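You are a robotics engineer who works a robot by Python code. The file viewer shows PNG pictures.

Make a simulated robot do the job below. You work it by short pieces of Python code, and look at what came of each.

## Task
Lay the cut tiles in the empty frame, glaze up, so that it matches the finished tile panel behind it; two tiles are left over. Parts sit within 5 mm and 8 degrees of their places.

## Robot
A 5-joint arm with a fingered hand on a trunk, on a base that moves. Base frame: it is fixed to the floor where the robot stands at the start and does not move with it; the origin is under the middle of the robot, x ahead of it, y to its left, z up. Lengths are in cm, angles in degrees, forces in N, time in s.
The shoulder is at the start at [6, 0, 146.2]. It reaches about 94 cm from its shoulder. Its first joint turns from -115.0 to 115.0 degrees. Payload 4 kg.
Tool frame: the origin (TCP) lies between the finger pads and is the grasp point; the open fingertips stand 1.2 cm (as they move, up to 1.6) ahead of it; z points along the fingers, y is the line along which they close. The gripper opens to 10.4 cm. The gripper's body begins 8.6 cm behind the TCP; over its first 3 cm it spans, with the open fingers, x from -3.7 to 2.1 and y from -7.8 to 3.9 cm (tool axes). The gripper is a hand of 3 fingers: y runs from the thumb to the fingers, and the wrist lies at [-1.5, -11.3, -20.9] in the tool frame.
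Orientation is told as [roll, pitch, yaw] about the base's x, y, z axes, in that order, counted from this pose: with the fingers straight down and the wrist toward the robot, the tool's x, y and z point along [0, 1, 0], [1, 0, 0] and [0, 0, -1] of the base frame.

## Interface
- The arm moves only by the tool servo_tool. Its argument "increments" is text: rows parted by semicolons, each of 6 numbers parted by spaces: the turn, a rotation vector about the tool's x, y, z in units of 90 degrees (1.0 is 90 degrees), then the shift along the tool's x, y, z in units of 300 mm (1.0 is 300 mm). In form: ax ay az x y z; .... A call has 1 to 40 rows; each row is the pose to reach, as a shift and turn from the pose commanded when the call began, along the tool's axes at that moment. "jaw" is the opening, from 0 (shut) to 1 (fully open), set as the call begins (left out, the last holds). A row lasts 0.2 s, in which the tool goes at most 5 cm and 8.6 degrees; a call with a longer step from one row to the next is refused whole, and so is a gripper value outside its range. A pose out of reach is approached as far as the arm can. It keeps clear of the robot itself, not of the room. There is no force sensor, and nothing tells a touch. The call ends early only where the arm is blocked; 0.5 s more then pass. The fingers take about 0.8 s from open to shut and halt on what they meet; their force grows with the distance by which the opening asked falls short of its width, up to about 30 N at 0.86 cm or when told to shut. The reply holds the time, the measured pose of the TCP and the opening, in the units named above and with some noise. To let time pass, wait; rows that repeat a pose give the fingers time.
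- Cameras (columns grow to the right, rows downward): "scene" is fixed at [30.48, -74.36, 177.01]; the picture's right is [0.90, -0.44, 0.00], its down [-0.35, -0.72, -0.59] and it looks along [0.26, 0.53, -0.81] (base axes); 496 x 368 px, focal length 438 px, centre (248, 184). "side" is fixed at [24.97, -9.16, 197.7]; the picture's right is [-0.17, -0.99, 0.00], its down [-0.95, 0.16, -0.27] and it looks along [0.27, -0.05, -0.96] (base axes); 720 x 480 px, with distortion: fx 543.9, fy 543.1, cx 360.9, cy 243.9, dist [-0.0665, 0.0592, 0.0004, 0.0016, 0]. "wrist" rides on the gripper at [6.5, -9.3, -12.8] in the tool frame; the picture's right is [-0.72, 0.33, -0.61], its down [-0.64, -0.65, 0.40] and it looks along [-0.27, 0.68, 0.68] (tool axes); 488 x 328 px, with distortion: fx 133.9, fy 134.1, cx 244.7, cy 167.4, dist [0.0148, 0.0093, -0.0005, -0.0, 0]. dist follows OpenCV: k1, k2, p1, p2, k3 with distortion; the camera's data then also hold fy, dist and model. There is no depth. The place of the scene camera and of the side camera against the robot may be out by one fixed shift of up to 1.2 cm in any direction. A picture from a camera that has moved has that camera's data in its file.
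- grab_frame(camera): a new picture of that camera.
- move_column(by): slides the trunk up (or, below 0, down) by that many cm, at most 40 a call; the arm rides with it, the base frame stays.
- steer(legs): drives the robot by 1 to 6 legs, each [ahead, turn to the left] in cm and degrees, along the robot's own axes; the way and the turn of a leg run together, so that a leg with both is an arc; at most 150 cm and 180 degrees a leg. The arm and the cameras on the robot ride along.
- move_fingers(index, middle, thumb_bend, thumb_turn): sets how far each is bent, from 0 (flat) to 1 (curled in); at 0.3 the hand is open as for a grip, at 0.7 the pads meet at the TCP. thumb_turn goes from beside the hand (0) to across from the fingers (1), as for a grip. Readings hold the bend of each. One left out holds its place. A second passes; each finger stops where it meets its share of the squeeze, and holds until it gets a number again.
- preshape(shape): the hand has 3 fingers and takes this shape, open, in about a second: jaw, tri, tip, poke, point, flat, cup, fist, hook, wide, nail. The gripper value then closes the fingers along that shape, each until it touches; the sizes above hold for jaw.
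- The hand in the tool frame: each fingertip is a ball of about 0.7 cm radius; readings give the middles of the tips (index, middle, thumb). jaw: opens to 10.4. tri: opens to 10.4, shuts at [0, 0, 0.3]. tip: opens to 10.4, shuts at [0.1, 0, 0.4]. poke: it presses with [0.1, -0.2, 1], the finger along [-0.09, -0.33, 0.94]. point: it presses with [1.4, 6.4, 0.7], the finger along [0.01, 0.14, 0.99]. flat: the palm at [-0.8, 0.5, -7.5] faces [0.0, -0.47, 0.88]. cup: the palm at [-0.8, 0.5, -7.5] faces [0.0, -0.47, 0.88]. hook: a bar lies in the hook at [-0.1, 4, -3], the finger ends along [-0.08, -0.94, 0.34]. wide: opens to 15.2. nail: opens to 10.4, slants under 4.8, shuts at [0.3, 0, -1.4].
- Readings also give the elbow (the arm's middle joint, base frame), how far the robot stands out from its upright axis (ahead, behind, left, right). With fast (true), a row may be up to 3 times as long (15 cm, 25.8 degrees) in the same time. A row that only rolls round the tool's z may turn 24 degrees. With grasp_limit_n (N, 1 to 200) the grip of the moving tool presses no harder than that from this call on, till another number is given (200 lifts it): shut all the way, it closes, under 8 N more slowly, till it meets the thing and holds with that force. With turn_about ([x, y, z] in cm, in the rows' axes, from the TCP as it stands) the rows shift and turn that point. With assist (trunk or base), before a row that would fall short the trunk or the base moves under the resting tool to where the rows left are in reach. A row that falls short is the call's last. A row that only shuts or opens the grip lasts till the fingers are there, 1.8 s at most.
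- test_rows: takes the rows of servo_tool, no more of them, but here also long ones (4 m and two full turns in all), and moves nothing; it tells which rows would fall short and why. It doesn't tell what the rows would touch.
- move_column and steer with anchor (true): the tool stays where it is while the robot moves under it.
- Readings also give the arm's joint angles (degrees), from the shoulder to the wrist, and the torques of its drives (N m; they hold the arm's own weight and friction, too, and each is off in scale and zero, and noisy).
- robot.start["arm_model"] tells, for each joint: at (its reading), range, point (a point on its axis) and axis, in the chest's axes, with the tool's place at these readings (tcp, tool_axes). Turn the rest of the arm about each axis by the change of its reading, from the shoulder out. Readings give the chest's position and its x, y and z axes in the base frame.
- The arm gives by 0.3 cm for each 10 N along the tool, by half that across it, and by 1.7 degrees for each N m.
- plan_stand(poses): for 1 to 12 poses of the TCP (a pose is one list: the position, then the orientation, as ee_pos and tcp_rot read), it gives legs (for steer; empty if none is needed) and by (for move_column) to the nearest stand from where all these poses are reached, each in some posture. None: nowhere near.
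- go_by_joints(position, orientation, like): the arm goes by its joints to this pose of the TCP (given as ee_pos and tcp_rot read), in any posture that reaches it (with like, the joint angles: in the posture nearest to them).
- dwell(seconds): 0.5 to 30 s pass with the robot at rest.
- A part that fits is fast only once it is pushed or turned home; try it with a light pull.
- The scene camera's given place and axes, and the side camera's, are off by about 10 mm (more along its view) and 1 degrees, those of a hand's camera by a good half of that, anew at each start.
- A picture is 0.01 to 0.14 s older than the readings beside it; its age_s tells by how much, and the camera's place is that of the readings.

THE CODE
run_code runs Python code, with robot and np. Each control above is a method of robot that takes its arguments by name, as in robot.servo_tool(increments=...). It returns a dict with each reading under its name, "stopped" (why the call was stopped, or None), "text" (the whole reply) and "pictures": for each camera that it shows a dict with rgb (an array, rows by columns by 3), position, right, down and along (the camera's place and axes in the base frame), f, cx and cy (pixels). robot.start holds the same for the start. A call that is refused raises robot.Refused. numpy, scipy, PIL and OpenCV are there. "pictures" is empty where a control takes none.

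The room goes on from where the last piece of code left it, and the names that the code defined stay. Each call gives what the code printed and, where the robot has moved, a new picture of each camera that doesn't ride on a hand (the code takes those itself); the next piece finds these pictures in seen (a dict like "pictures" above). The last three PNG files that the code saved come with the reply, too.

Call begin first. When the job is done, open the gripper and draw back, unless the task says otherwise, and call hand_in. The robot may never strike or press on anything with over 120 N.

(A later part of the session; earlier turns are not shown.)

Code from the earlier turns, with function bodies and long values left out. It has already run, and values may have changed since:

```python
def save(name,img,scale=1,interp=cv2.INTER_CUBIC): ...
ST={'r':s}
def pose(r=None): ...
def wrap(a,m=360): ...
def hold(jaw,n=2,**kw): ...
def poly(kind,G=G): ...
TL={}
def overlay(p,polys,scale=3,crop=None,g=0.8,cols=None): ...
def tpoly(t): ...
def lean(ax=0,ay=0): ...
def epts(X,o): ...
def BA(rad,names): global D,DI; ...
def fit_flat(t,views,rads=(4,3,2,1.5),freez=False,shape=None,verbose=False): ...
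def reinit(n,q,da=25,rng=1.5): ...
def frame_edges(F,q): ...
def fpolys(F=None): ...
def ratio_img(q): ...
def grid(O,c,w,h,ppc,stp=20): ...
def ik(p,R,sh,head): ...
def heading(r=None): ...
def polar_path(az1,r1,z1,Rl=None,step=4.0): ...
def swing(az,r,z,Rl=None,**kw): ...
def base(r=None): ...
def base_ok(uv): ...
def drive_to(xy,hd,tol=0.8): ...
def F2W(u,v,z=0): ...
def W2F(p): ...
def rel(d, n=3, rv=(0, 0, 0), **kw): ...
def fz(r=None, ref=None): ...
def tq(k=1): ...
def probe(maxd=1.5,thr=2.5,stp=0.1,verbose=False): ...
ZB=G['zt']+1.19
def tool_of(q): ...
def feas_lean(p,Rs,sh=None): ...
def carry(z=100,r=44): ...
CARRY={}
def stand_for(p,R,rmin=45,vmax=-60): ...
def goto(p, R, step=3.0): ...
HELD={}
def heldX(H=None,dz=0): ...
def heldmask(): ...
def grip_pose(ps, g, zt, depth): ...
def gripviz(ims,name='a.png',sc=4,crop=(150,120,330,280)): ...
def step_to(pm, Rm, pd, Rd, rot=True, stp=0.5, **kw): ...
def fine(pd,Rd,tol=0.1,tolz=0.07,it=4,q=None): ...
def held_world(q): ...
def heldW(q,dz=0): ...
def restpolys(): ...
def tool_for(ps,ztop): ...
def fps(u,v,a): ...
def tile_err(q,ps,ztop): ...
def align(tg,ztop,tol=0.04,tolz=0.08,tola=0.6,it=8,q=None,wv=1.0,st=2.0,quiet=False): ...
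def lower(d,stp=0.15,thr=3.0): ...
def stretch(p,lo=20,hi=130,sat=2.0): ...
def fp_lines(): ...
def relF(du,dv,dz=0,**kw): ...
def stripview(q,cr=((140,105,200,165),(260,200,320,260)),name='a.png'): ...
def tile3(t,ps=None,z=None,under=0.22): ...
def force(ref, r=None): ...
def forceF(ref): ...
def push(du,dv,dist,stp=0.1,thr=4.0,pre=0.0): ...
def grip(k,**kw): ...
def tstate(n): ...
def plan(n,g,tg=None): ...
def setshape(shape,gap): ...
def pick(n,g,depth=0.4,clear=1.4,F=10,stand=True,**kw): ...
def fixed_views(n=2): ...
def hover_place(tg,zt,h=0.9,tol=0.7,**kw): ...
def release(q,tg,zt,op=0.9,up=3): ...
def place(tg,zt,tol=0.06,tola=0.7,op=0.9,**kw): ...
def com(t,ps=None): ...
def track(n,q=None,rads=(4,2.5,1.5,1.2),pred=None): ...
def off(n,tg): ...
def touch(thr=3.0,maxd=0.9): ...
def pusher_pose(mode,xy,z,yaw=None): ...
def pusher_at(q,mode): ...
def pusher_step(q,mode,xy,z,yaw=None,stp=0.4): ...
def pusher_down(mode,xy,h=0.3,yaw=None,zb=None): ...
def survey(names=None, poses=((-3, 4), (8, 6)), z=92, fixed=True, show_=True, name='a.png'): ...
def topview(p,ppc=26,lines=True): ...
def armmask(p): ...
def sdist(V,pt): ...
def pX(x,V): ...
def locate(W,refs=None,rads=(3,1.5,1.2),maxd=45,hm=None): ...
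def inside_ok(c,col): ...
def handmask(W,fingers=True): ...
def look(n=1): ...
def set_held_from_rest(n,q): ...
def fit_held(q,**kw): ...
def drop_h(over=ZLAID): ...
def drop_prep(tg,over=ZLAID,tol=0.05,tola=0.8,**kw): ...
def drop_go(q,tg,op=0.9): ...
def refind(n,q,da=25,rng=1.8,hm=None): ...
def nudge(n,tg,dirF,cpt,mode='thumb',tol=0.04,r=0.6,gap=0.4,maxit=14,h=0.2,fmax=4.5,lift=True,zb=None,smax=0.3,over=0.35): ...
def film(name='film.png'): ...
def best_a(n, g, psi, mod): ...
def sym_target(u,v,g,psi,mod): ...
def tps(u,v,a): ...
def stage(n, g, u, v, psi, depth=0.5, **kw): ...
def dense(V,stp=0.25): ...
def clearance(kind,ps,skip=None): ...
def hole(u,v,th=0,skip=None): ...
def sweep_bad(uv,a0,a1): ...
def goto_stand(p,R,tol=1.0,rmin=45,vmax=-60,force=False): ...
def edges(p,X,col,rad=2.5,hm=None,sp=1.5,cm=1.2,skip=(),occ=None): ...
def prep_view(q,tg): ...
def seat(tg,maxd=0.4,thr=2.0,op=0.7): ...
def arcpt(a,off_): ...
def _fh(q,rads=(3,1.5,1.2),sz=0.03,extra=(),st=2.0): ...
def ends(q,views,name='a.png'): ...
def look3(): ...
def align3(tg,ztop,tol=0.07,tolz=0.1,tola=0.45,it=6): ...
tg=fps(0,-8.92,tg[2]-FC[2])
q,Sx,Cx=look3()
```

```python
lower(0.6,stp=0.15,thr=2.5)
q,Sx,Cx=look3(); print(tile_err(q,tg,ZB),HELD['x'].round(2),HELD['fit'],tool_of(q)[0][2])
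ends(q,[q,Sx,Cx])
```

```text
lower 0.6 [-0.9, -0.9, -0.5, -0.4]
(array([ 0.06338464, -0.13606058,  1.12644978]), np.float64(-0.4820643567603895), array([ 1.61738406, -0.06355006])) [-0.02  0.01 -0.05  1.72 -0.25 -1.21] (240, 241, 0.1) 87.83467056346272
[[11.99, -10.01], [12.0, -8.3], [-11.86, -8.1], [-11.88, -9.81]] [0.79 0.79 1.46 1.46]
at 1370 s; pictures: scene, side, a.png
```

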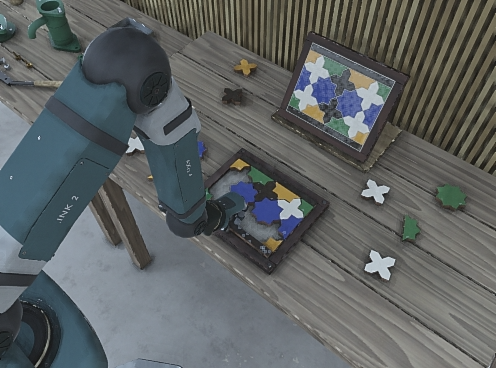

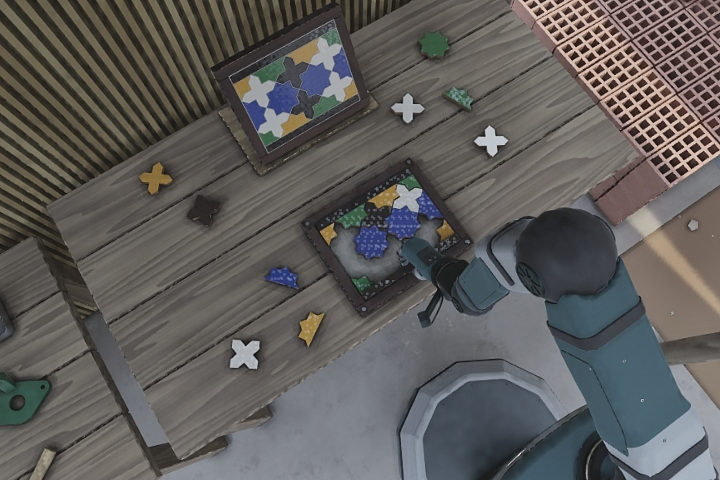

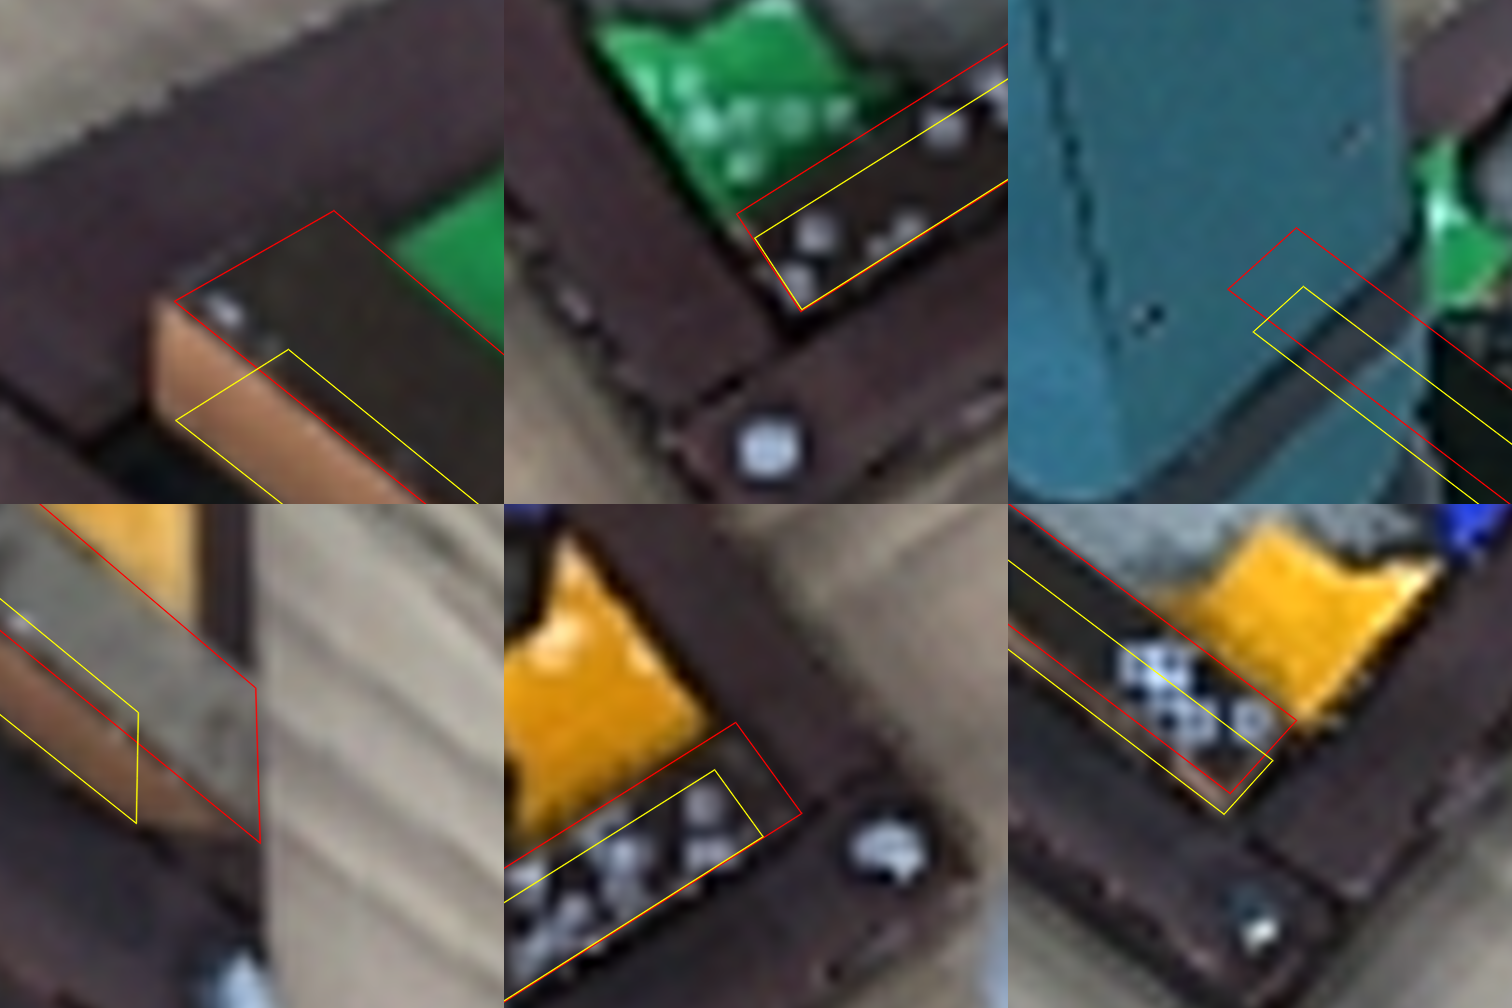

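```python
q,Sx,Cx=align3(tg,ZB+1.15,tol=0.06,tolz=0.1,tola=0.6,it=3)
lower(0.3,stp=0.15,thr=2.5)
q,Sx,Cx=look3(); print(tile_err(q,tg,ZB),HELD['x'].round(2),HELD['fit'],tool_of(q)[0][2])
ends(q,[q,Sx,Cx])
```

```text
al 0 [ 0.06 -0.14 -0.03] -0.56 [ 1.5 -0.2] [-0.01  0.01 -0.04  1.63 -0.34 -1.14] (237, 241, 0.11)
  al 1 [ 0.02  0.04 -0.05] -0.59 [ 1.6 -0. ] [-0.01 -0.03 -0.08  1.7  -0.3  -1.07] (228, 243, 0.1)
  lower 0.3 [0.3, -0.7]
(array([-0.03628687,  0.05768608,  0.82960792]), np.float64(-1.9642587301348442), array([-0.1465638 , -1.05917682])) [-0.02  0.04 -0.01  0.69 -2.18  0.25] (241, 245, 0.11) 87.57316856764595
[[11.87, -10.12], [11.93, -8.42], [-11.94, -7.6], [-12.0, -9.31]] [0.84 0.87 0.82 0.79]
at 1371 s; pictures: scene, side, a.png
```

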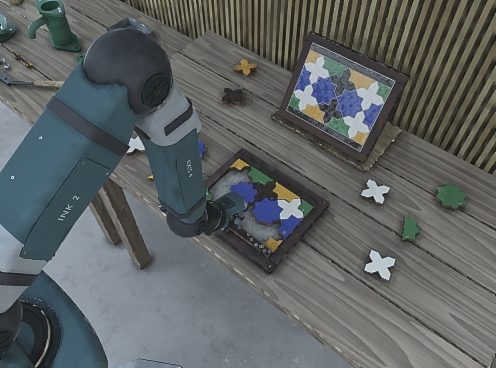

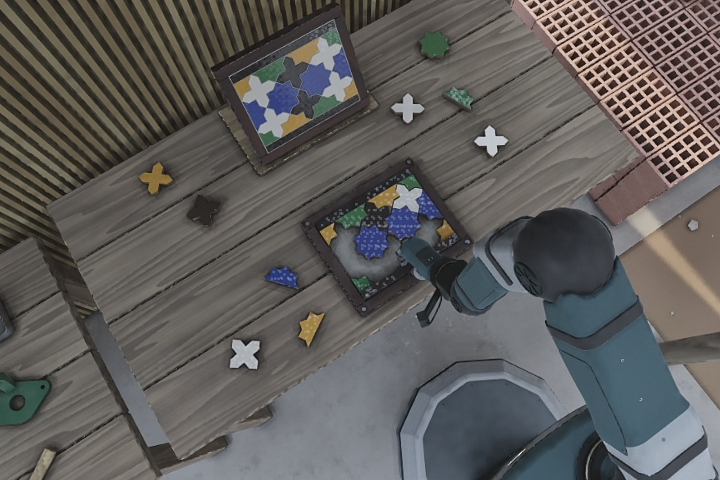

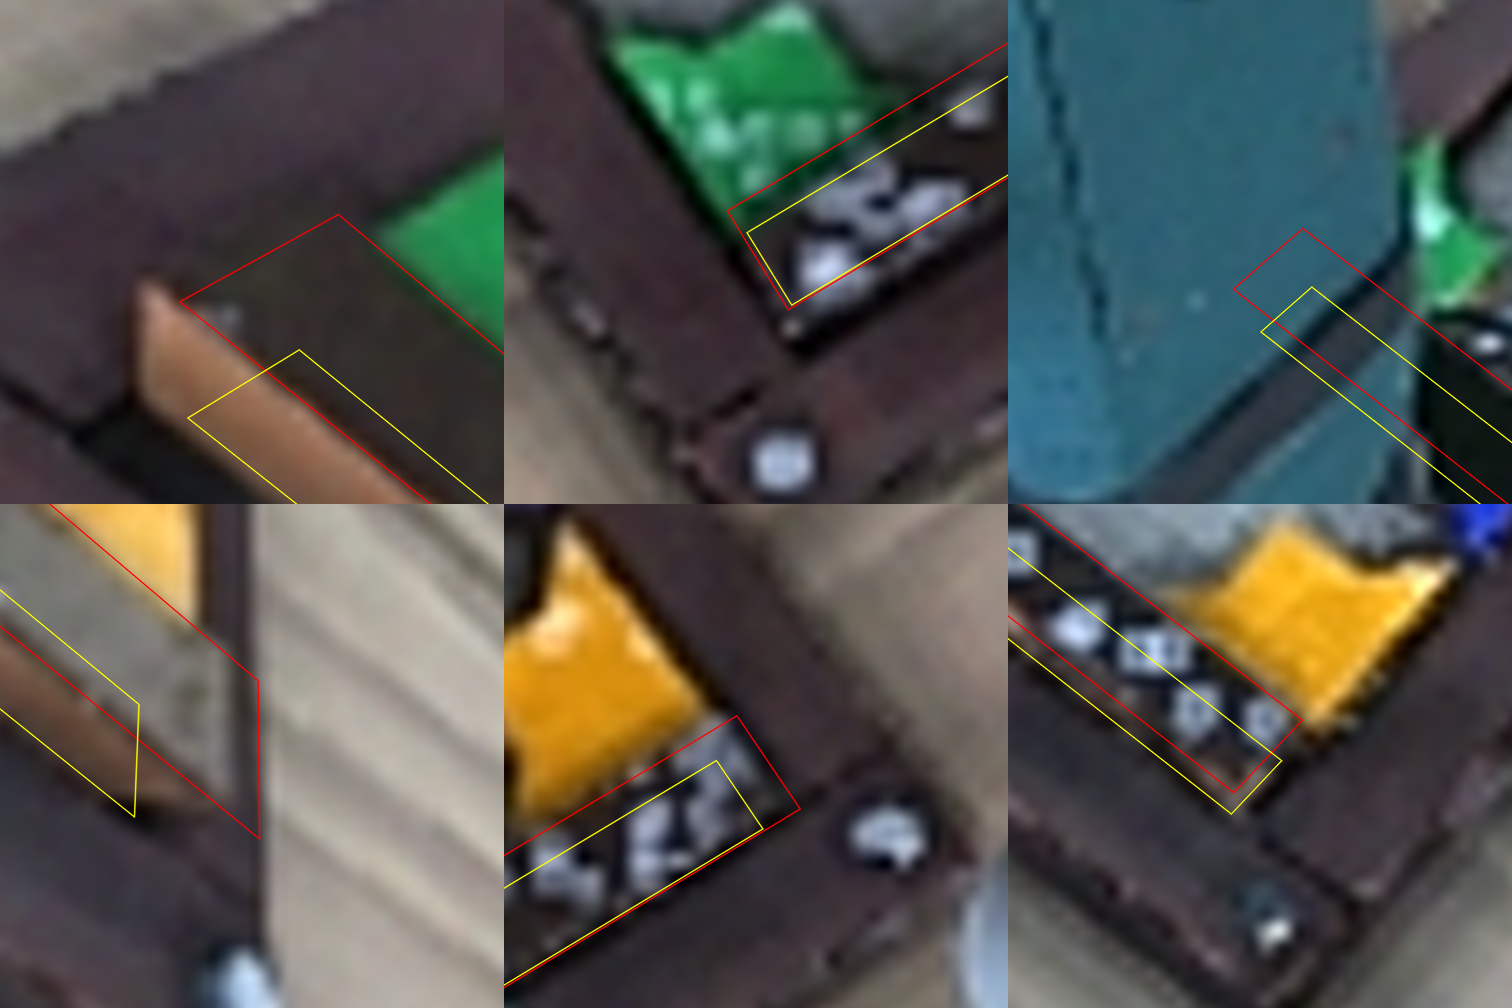

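```python
q=look(2); Sx,Cx=fixed_views(2)
ex=[(Sx,armmask(Sx),.14),(Cx,armmask(Cx),.14)]
res=[]
for x0 in ([-0.01,-0.03,-0.08,1.7,-0.3,-1.07],[0,0,0,1,0.8,-1.5],[0,0,0,1,-1,-0.5],[0,0,0,1,1.5,-2.5]):
    HELD['x']=np.array(x0,float); x=fit_held(q,extra=ex,rads=(1.5,1.2,1.2)); print(x.round(2),HELD['fit'],[np.round(v,2) for v in tile_err(q,tg,ZB)]); res.append(x.copy())
HELD['x']=res[0]; fit_held(q,extra=ex,rads=(1.2,)); ends(q,[q,Sx,Cx])
save('b.png',overlay(stretch(q,20,170,1.6),[heldW(q)],8,(140,110,320,260),1))
```

```text
[ 0.    0.02 -0.01  1.46 -0.24 -1.09] (228, 240, 0.1) [array([-0.06,  0.04,  0.83]), np.float64(-0.54), array([ 1.75, -0.3 ])]
[ 0.    0.02 -0.01  1.51 -0.13 -1.17] (228, 239, 0.11) [array([-0.06,  0.03,  0.83]), np.float64(-0.45), array([ 1.85, -0.25])]
[ 0.    0.05  0.03  0.97 -1.16 -0.39] (228, 243, 0.11) [array([-0.06,  0.07,  0.79]), np.float64(-1.28), array([ 0.85, -0.78])]
[ 0.    0.01 -0.03  1.68  0.2  -1.43] (227, 239, 0.11) [array([-0.06,  0.02,  0.84]), np.float64(-0.18), array([ 2.17, -0.07])]
[[11.87, -9.87], [11.89, -8.16], [-11.98, -7.89], [-12.0, -9.59]] [0.48 0.5  1.16 1.15]
at 1371 s; pictures: a.png, b.png
```

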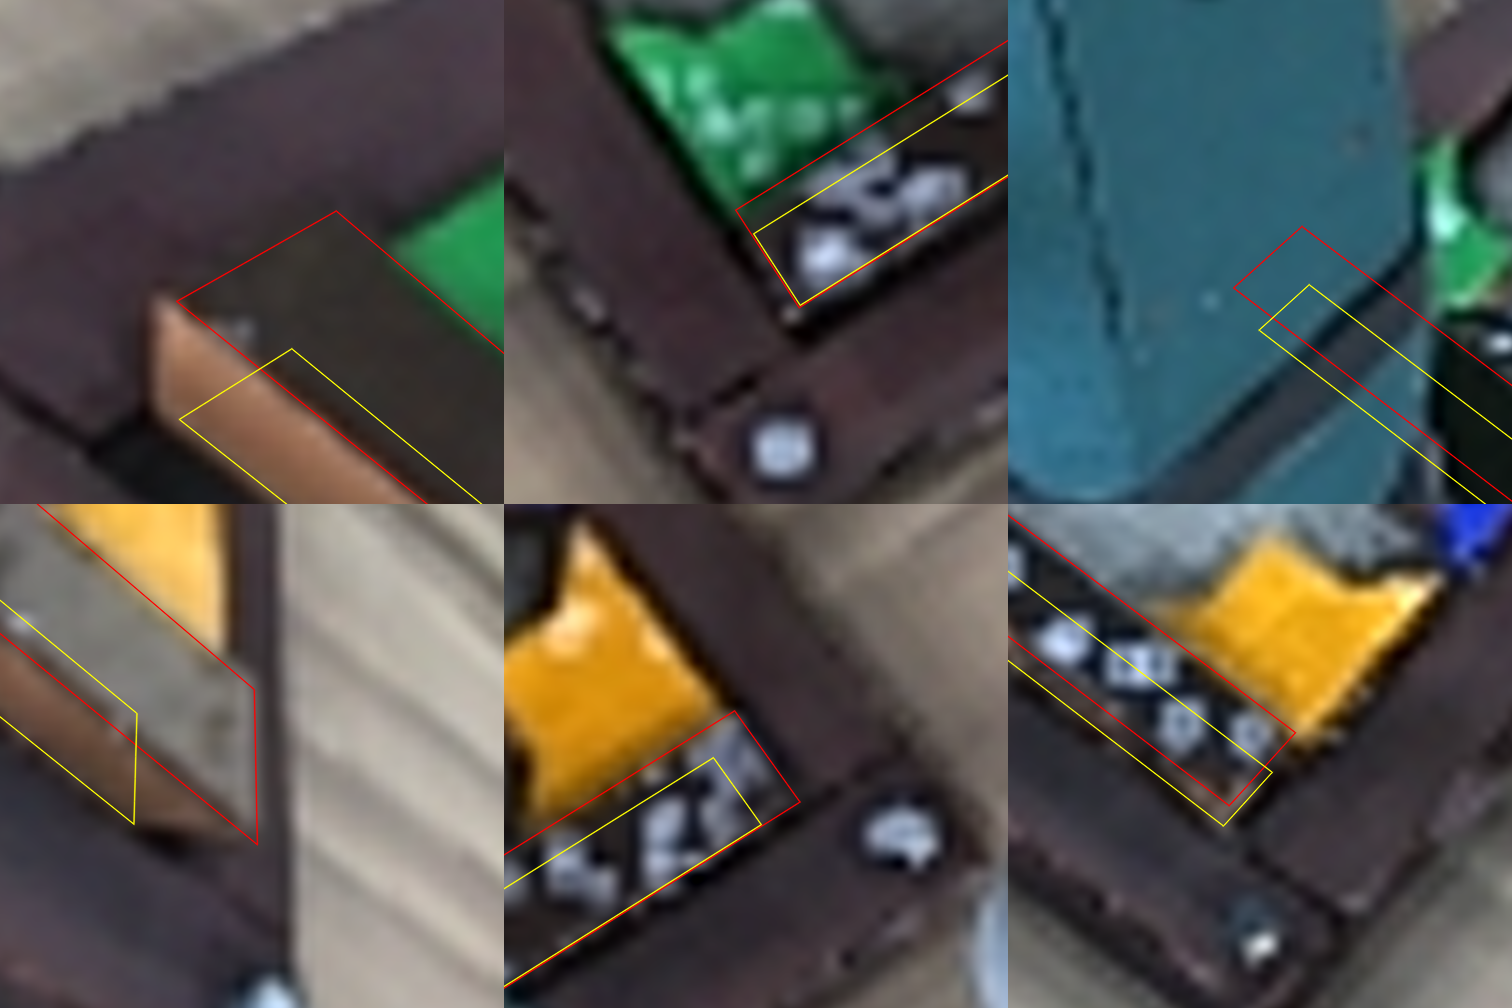

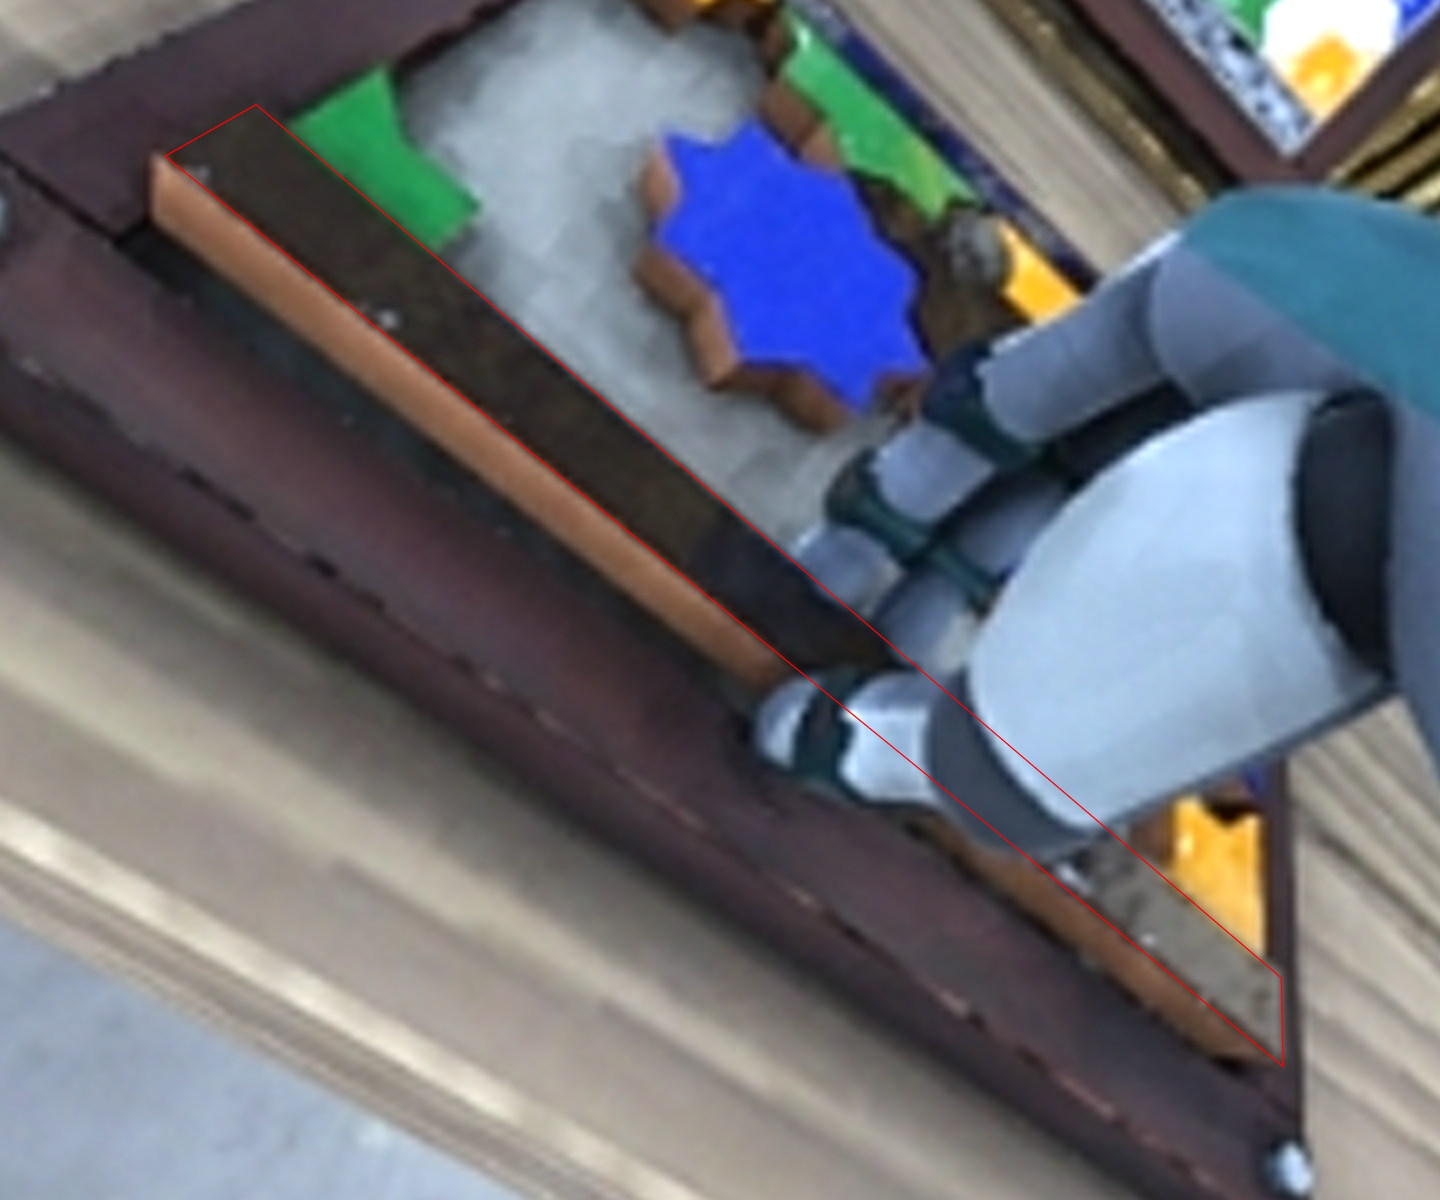

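```python
HELD['sig']=[0.03,0.2,0.04,0.6,1.0,3]
relF(0.1,-0.03,0)
lower(0.27,stp=0.09,thr=2.5)
q=look(2); Sx,Cx=fixed_views(1); ex=[(Sx,armmask(Sx),.14),(Cx,armmask(Cx),.14)]
HELD['x']=res[0].copy(); x=fit_held(q,extra=ex,rads=(1.5,1.2)); print(x.round(2),HELD['fit'],[np.round(v,2) for v in tile_err(q,tg,ZB)],tool_of(q)[0][2])
ends(q,[q,Sx,Cx]); save('b.png',overlay(stretch(q,20,170,1.6),[heldW(q)],8,(140,110,320,260),1))
```

```text
lower 0.27 [-0.2, 0.4, 0.2]
[ 0.    0.01  0.    1.12  0.4  -0.78] (225, 239, 0.08) [array([-0.02,  0.12,  0.58]), np.float64(-0.82), array([ 2.37, -0.65])] 87.33559883461339
[[11.89, -9.83], [11.92, -8.12], [-11.94, -7.78], [-11.96, -9.49]] [0.08 0.09 1.08 1.07]
at 1374 s; pictures: scene, side, a.png, b.png
```

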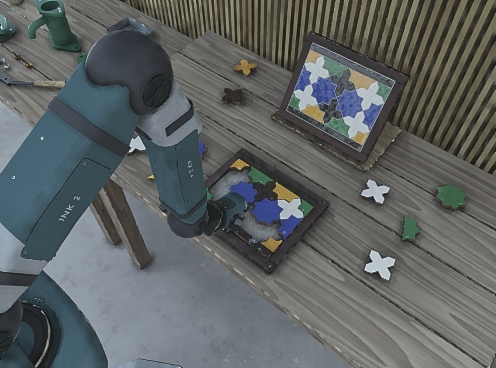

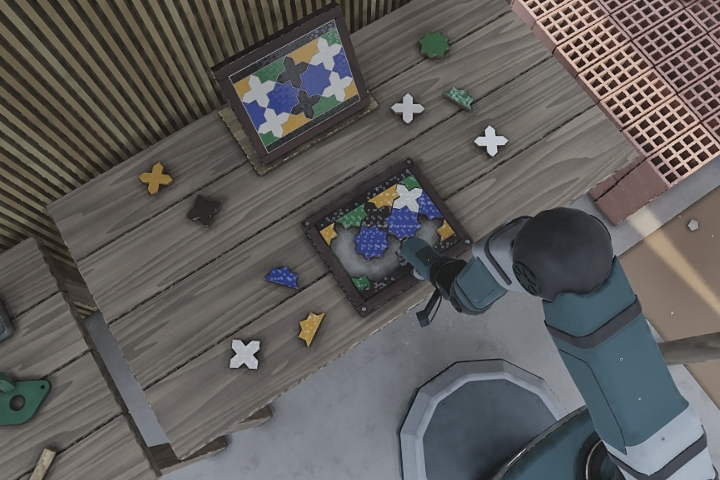

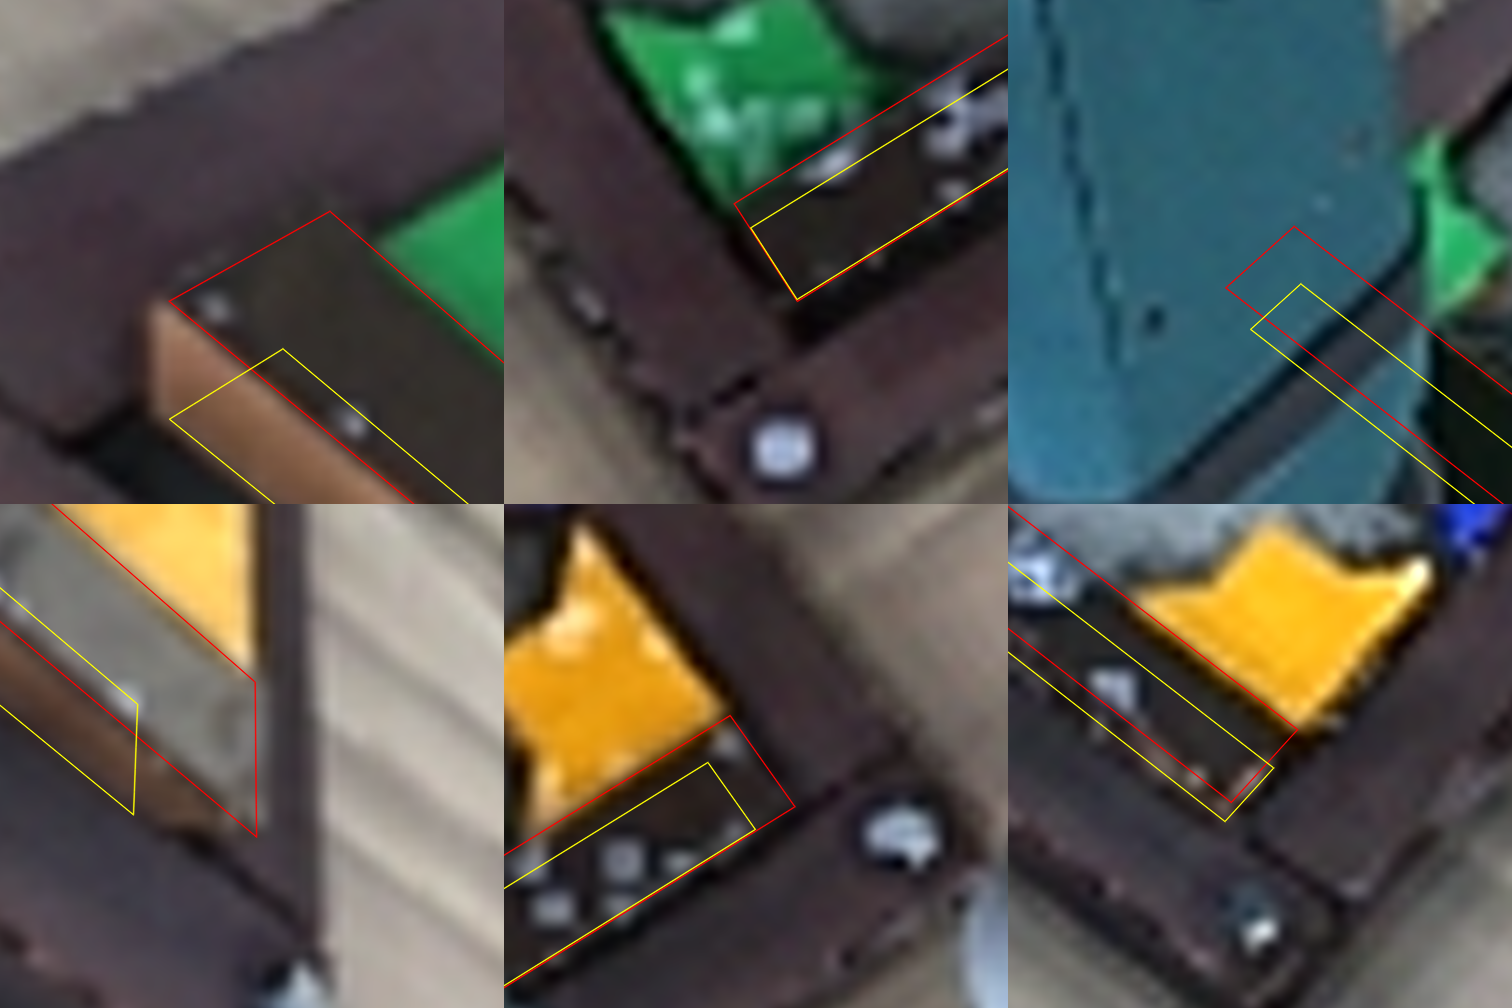

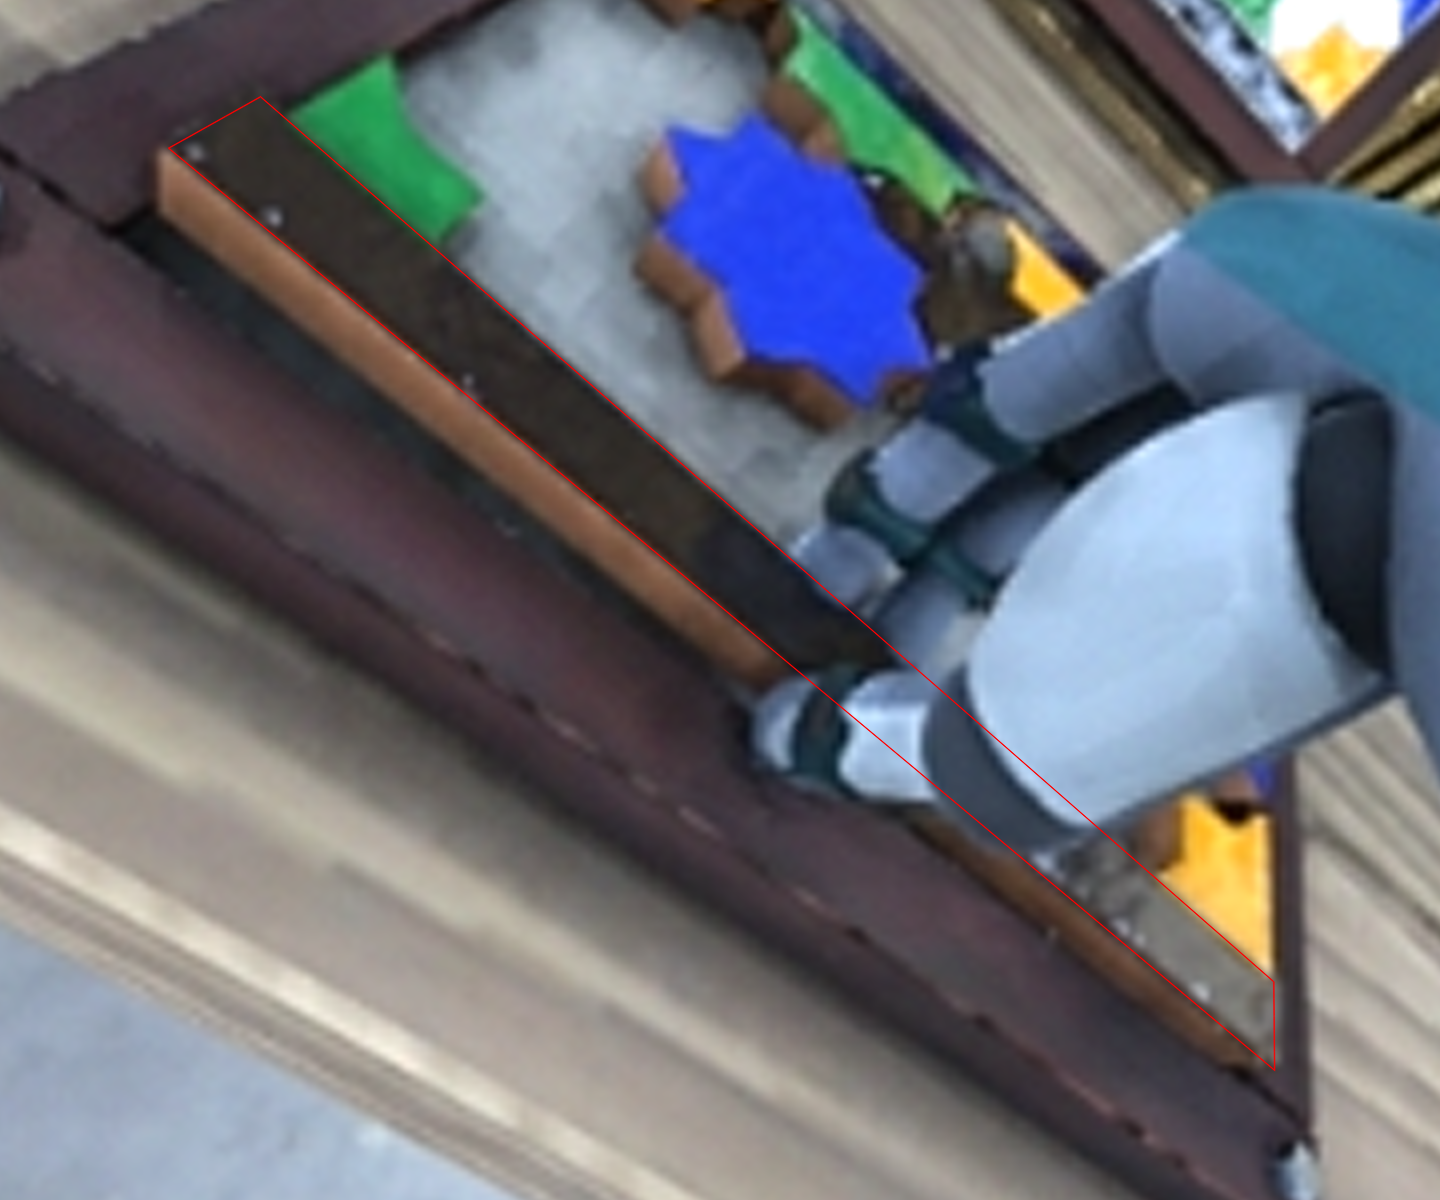

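```python
xprev=HELD['x'].copy(); ref=tq(1)
relF(0.0,-0.17,0); print(forceF(ref).round(1))
q=look(2); Sx,Cx=fixed_views(1); ex=[(Sx,armmask(Sx),.14),(Cx,armmask(Cx),.14)]
HELD['x']=xprev.copy(); x=fit_held(q,extra=ex,rads=(1.5,1.2)); print(x.round(2),HELD['fit'],[np.round(v,2) for v in tile_err(q,tg,ZB)],tool_of(q)[0][2])
ends(q,[q,Sx,Cx]); save('b.png',overlay(stretch(q,20,170,1.6),[heldW(q),tpoly(TL['qgB'])],8,(140,110,320,260),1))
```

```text
[ 1.1  0.9 -0.4]
[ 0.    0.06  0.03  1.67  0.26 -1.26] (225, 241, 0.09) [array([-0.06,  0.02,  0.53]), np.float64(-0.36), array([ 2.21, -0.12])] 87.309954825678
[[11.86, -9.82], [11.87, -8.12], [-11.99, -7.97], [-12.0, -9.67]] [0.07 0.07 0.99 0.99]
at 1374 s; pictures: scene, side, a.png, b.png
```

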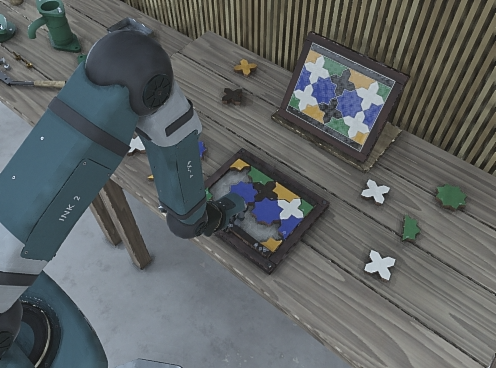

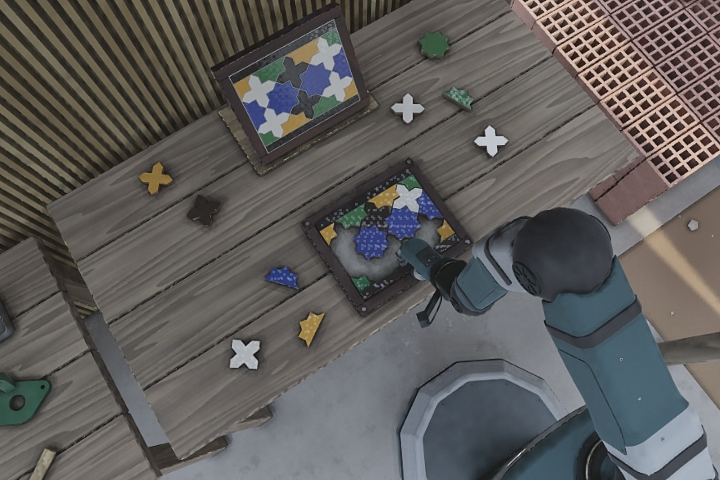

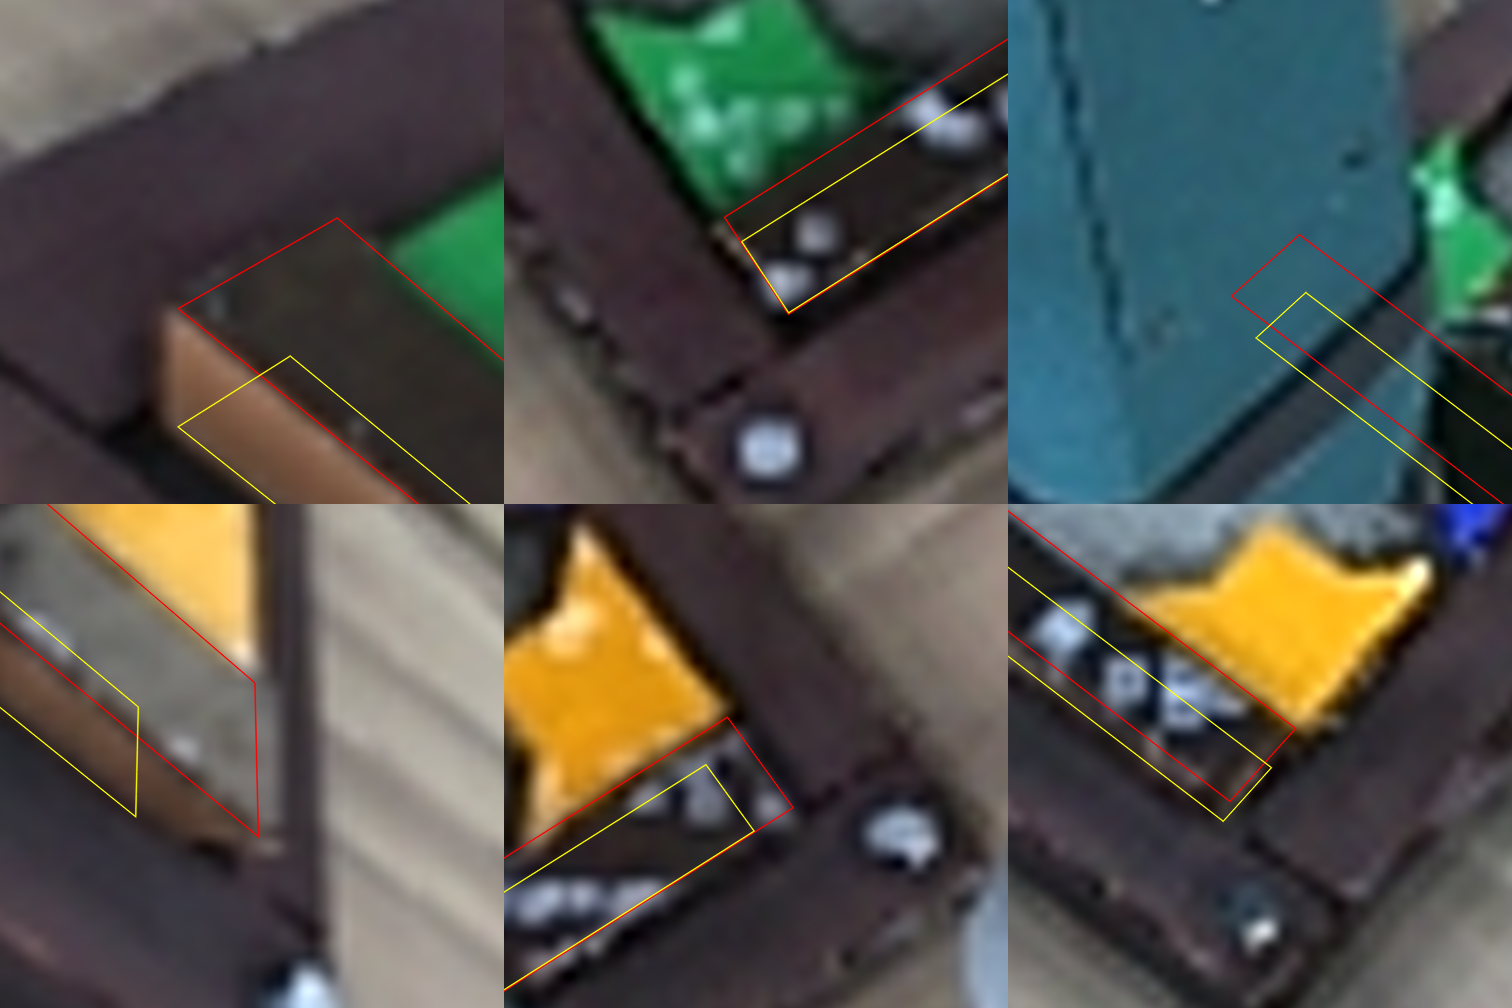

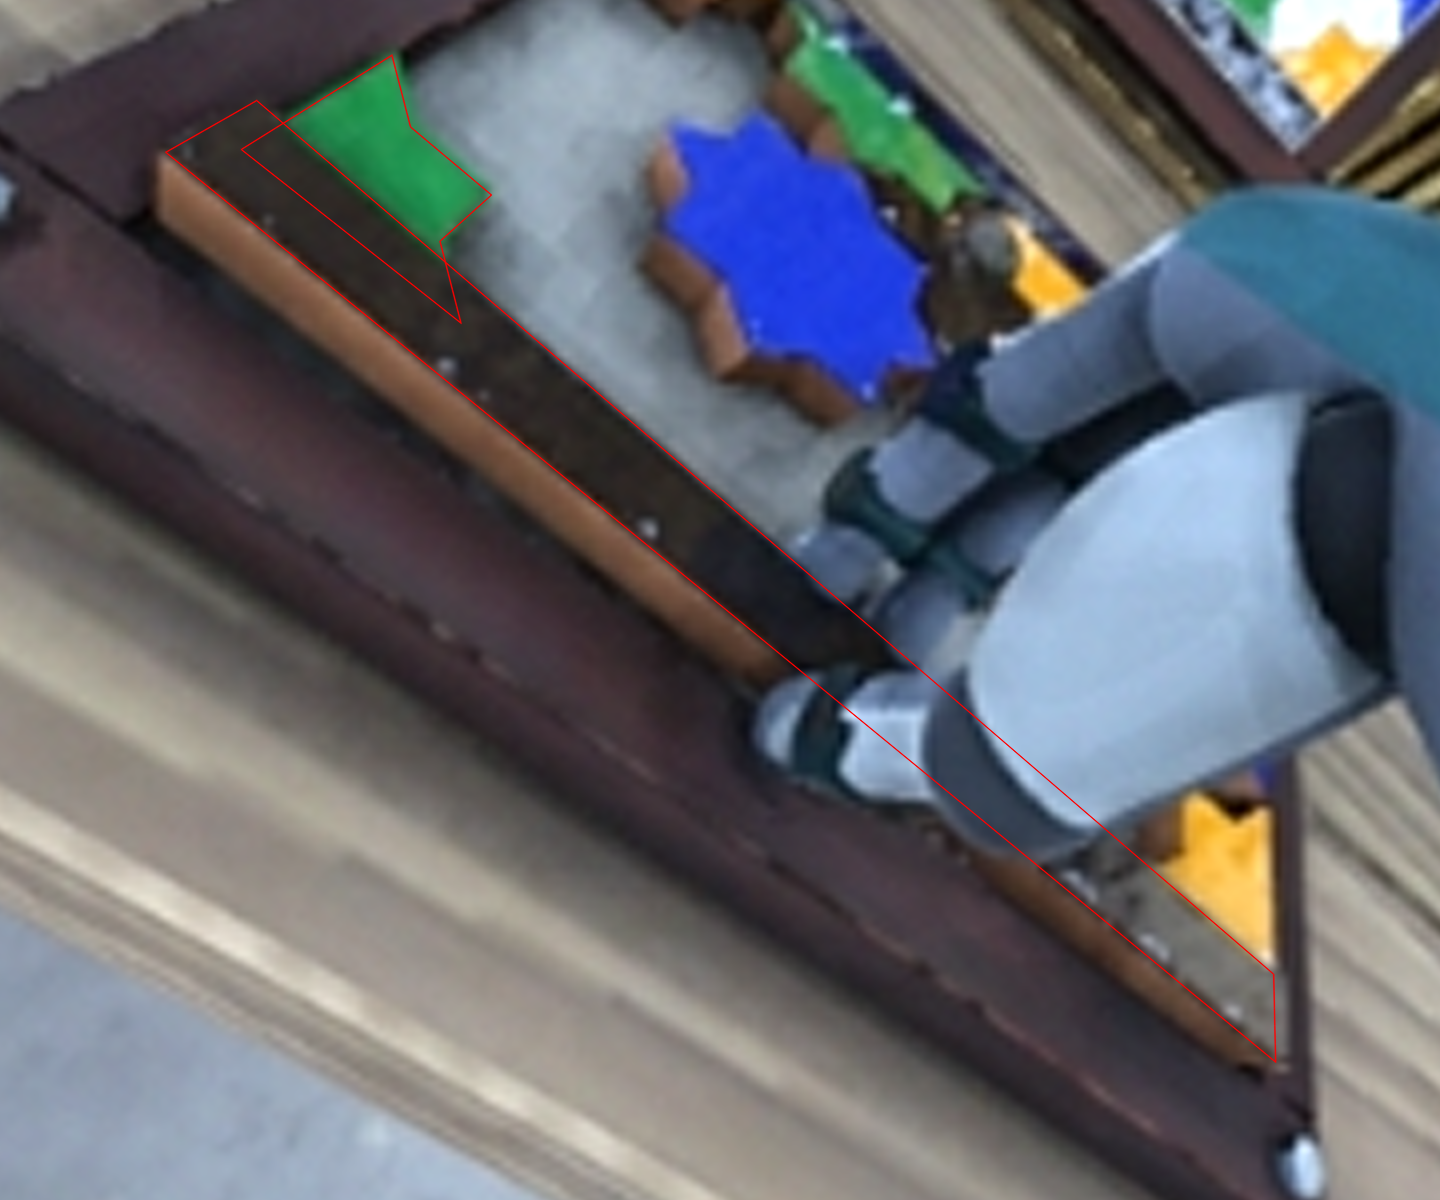

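```python
hold(0,n=2,grasp_limit_n=3)
hold(0.26,n=3,grasp_limit_n=10); HELD.clear(); CARRY.clear()
t=TL['s2']; t['ps']=tg.copy(); t['z']=ZB; t['state']='free'
q1=look()
rel((0,0,3.5),n=6); q2=look(); Sx,Cx=fixed_views(1)
views=[(q2,q2['hm']),(Sx,armmask(Sx)),(Cx,armmask(Cx))]
o=fit_flat(t,views,rads=(2,1.5,1.2),freez=True); print('dz',round(o[0][3]-ZB,2),W2F(o[0][:2]).round(2),round(wrap(o[0][2]-tg[2]),1),o[1],round(o[2],2))
o=fit_flat(t,views,rads=(2,1.5,1.2)); t['ps']=o[0][:3]; t['state']='rest'; print(tstate('s2'))
save('a.png',overlay(stretch(q1,20,170,1.6),[tpoly(t),tpoly(TL['qgB'])],8,(140,110,320,260),1))
save('b.png',overlay(stretch(q2,20,170,1.6),[tpoly(t),tpoly(TL['qgB'])],8,(140,130,320,280),1))
```

```text
dz -0.01 [ 0.36 -8.88] -0.6 109 0.09
('s2', array([  3.87, -21.09]), np.float64(-0.5), array([ 0.36, -8.88]), np.float64(-0.6))
at 1378 s; pictures: scene, side, a.png, b.png
```

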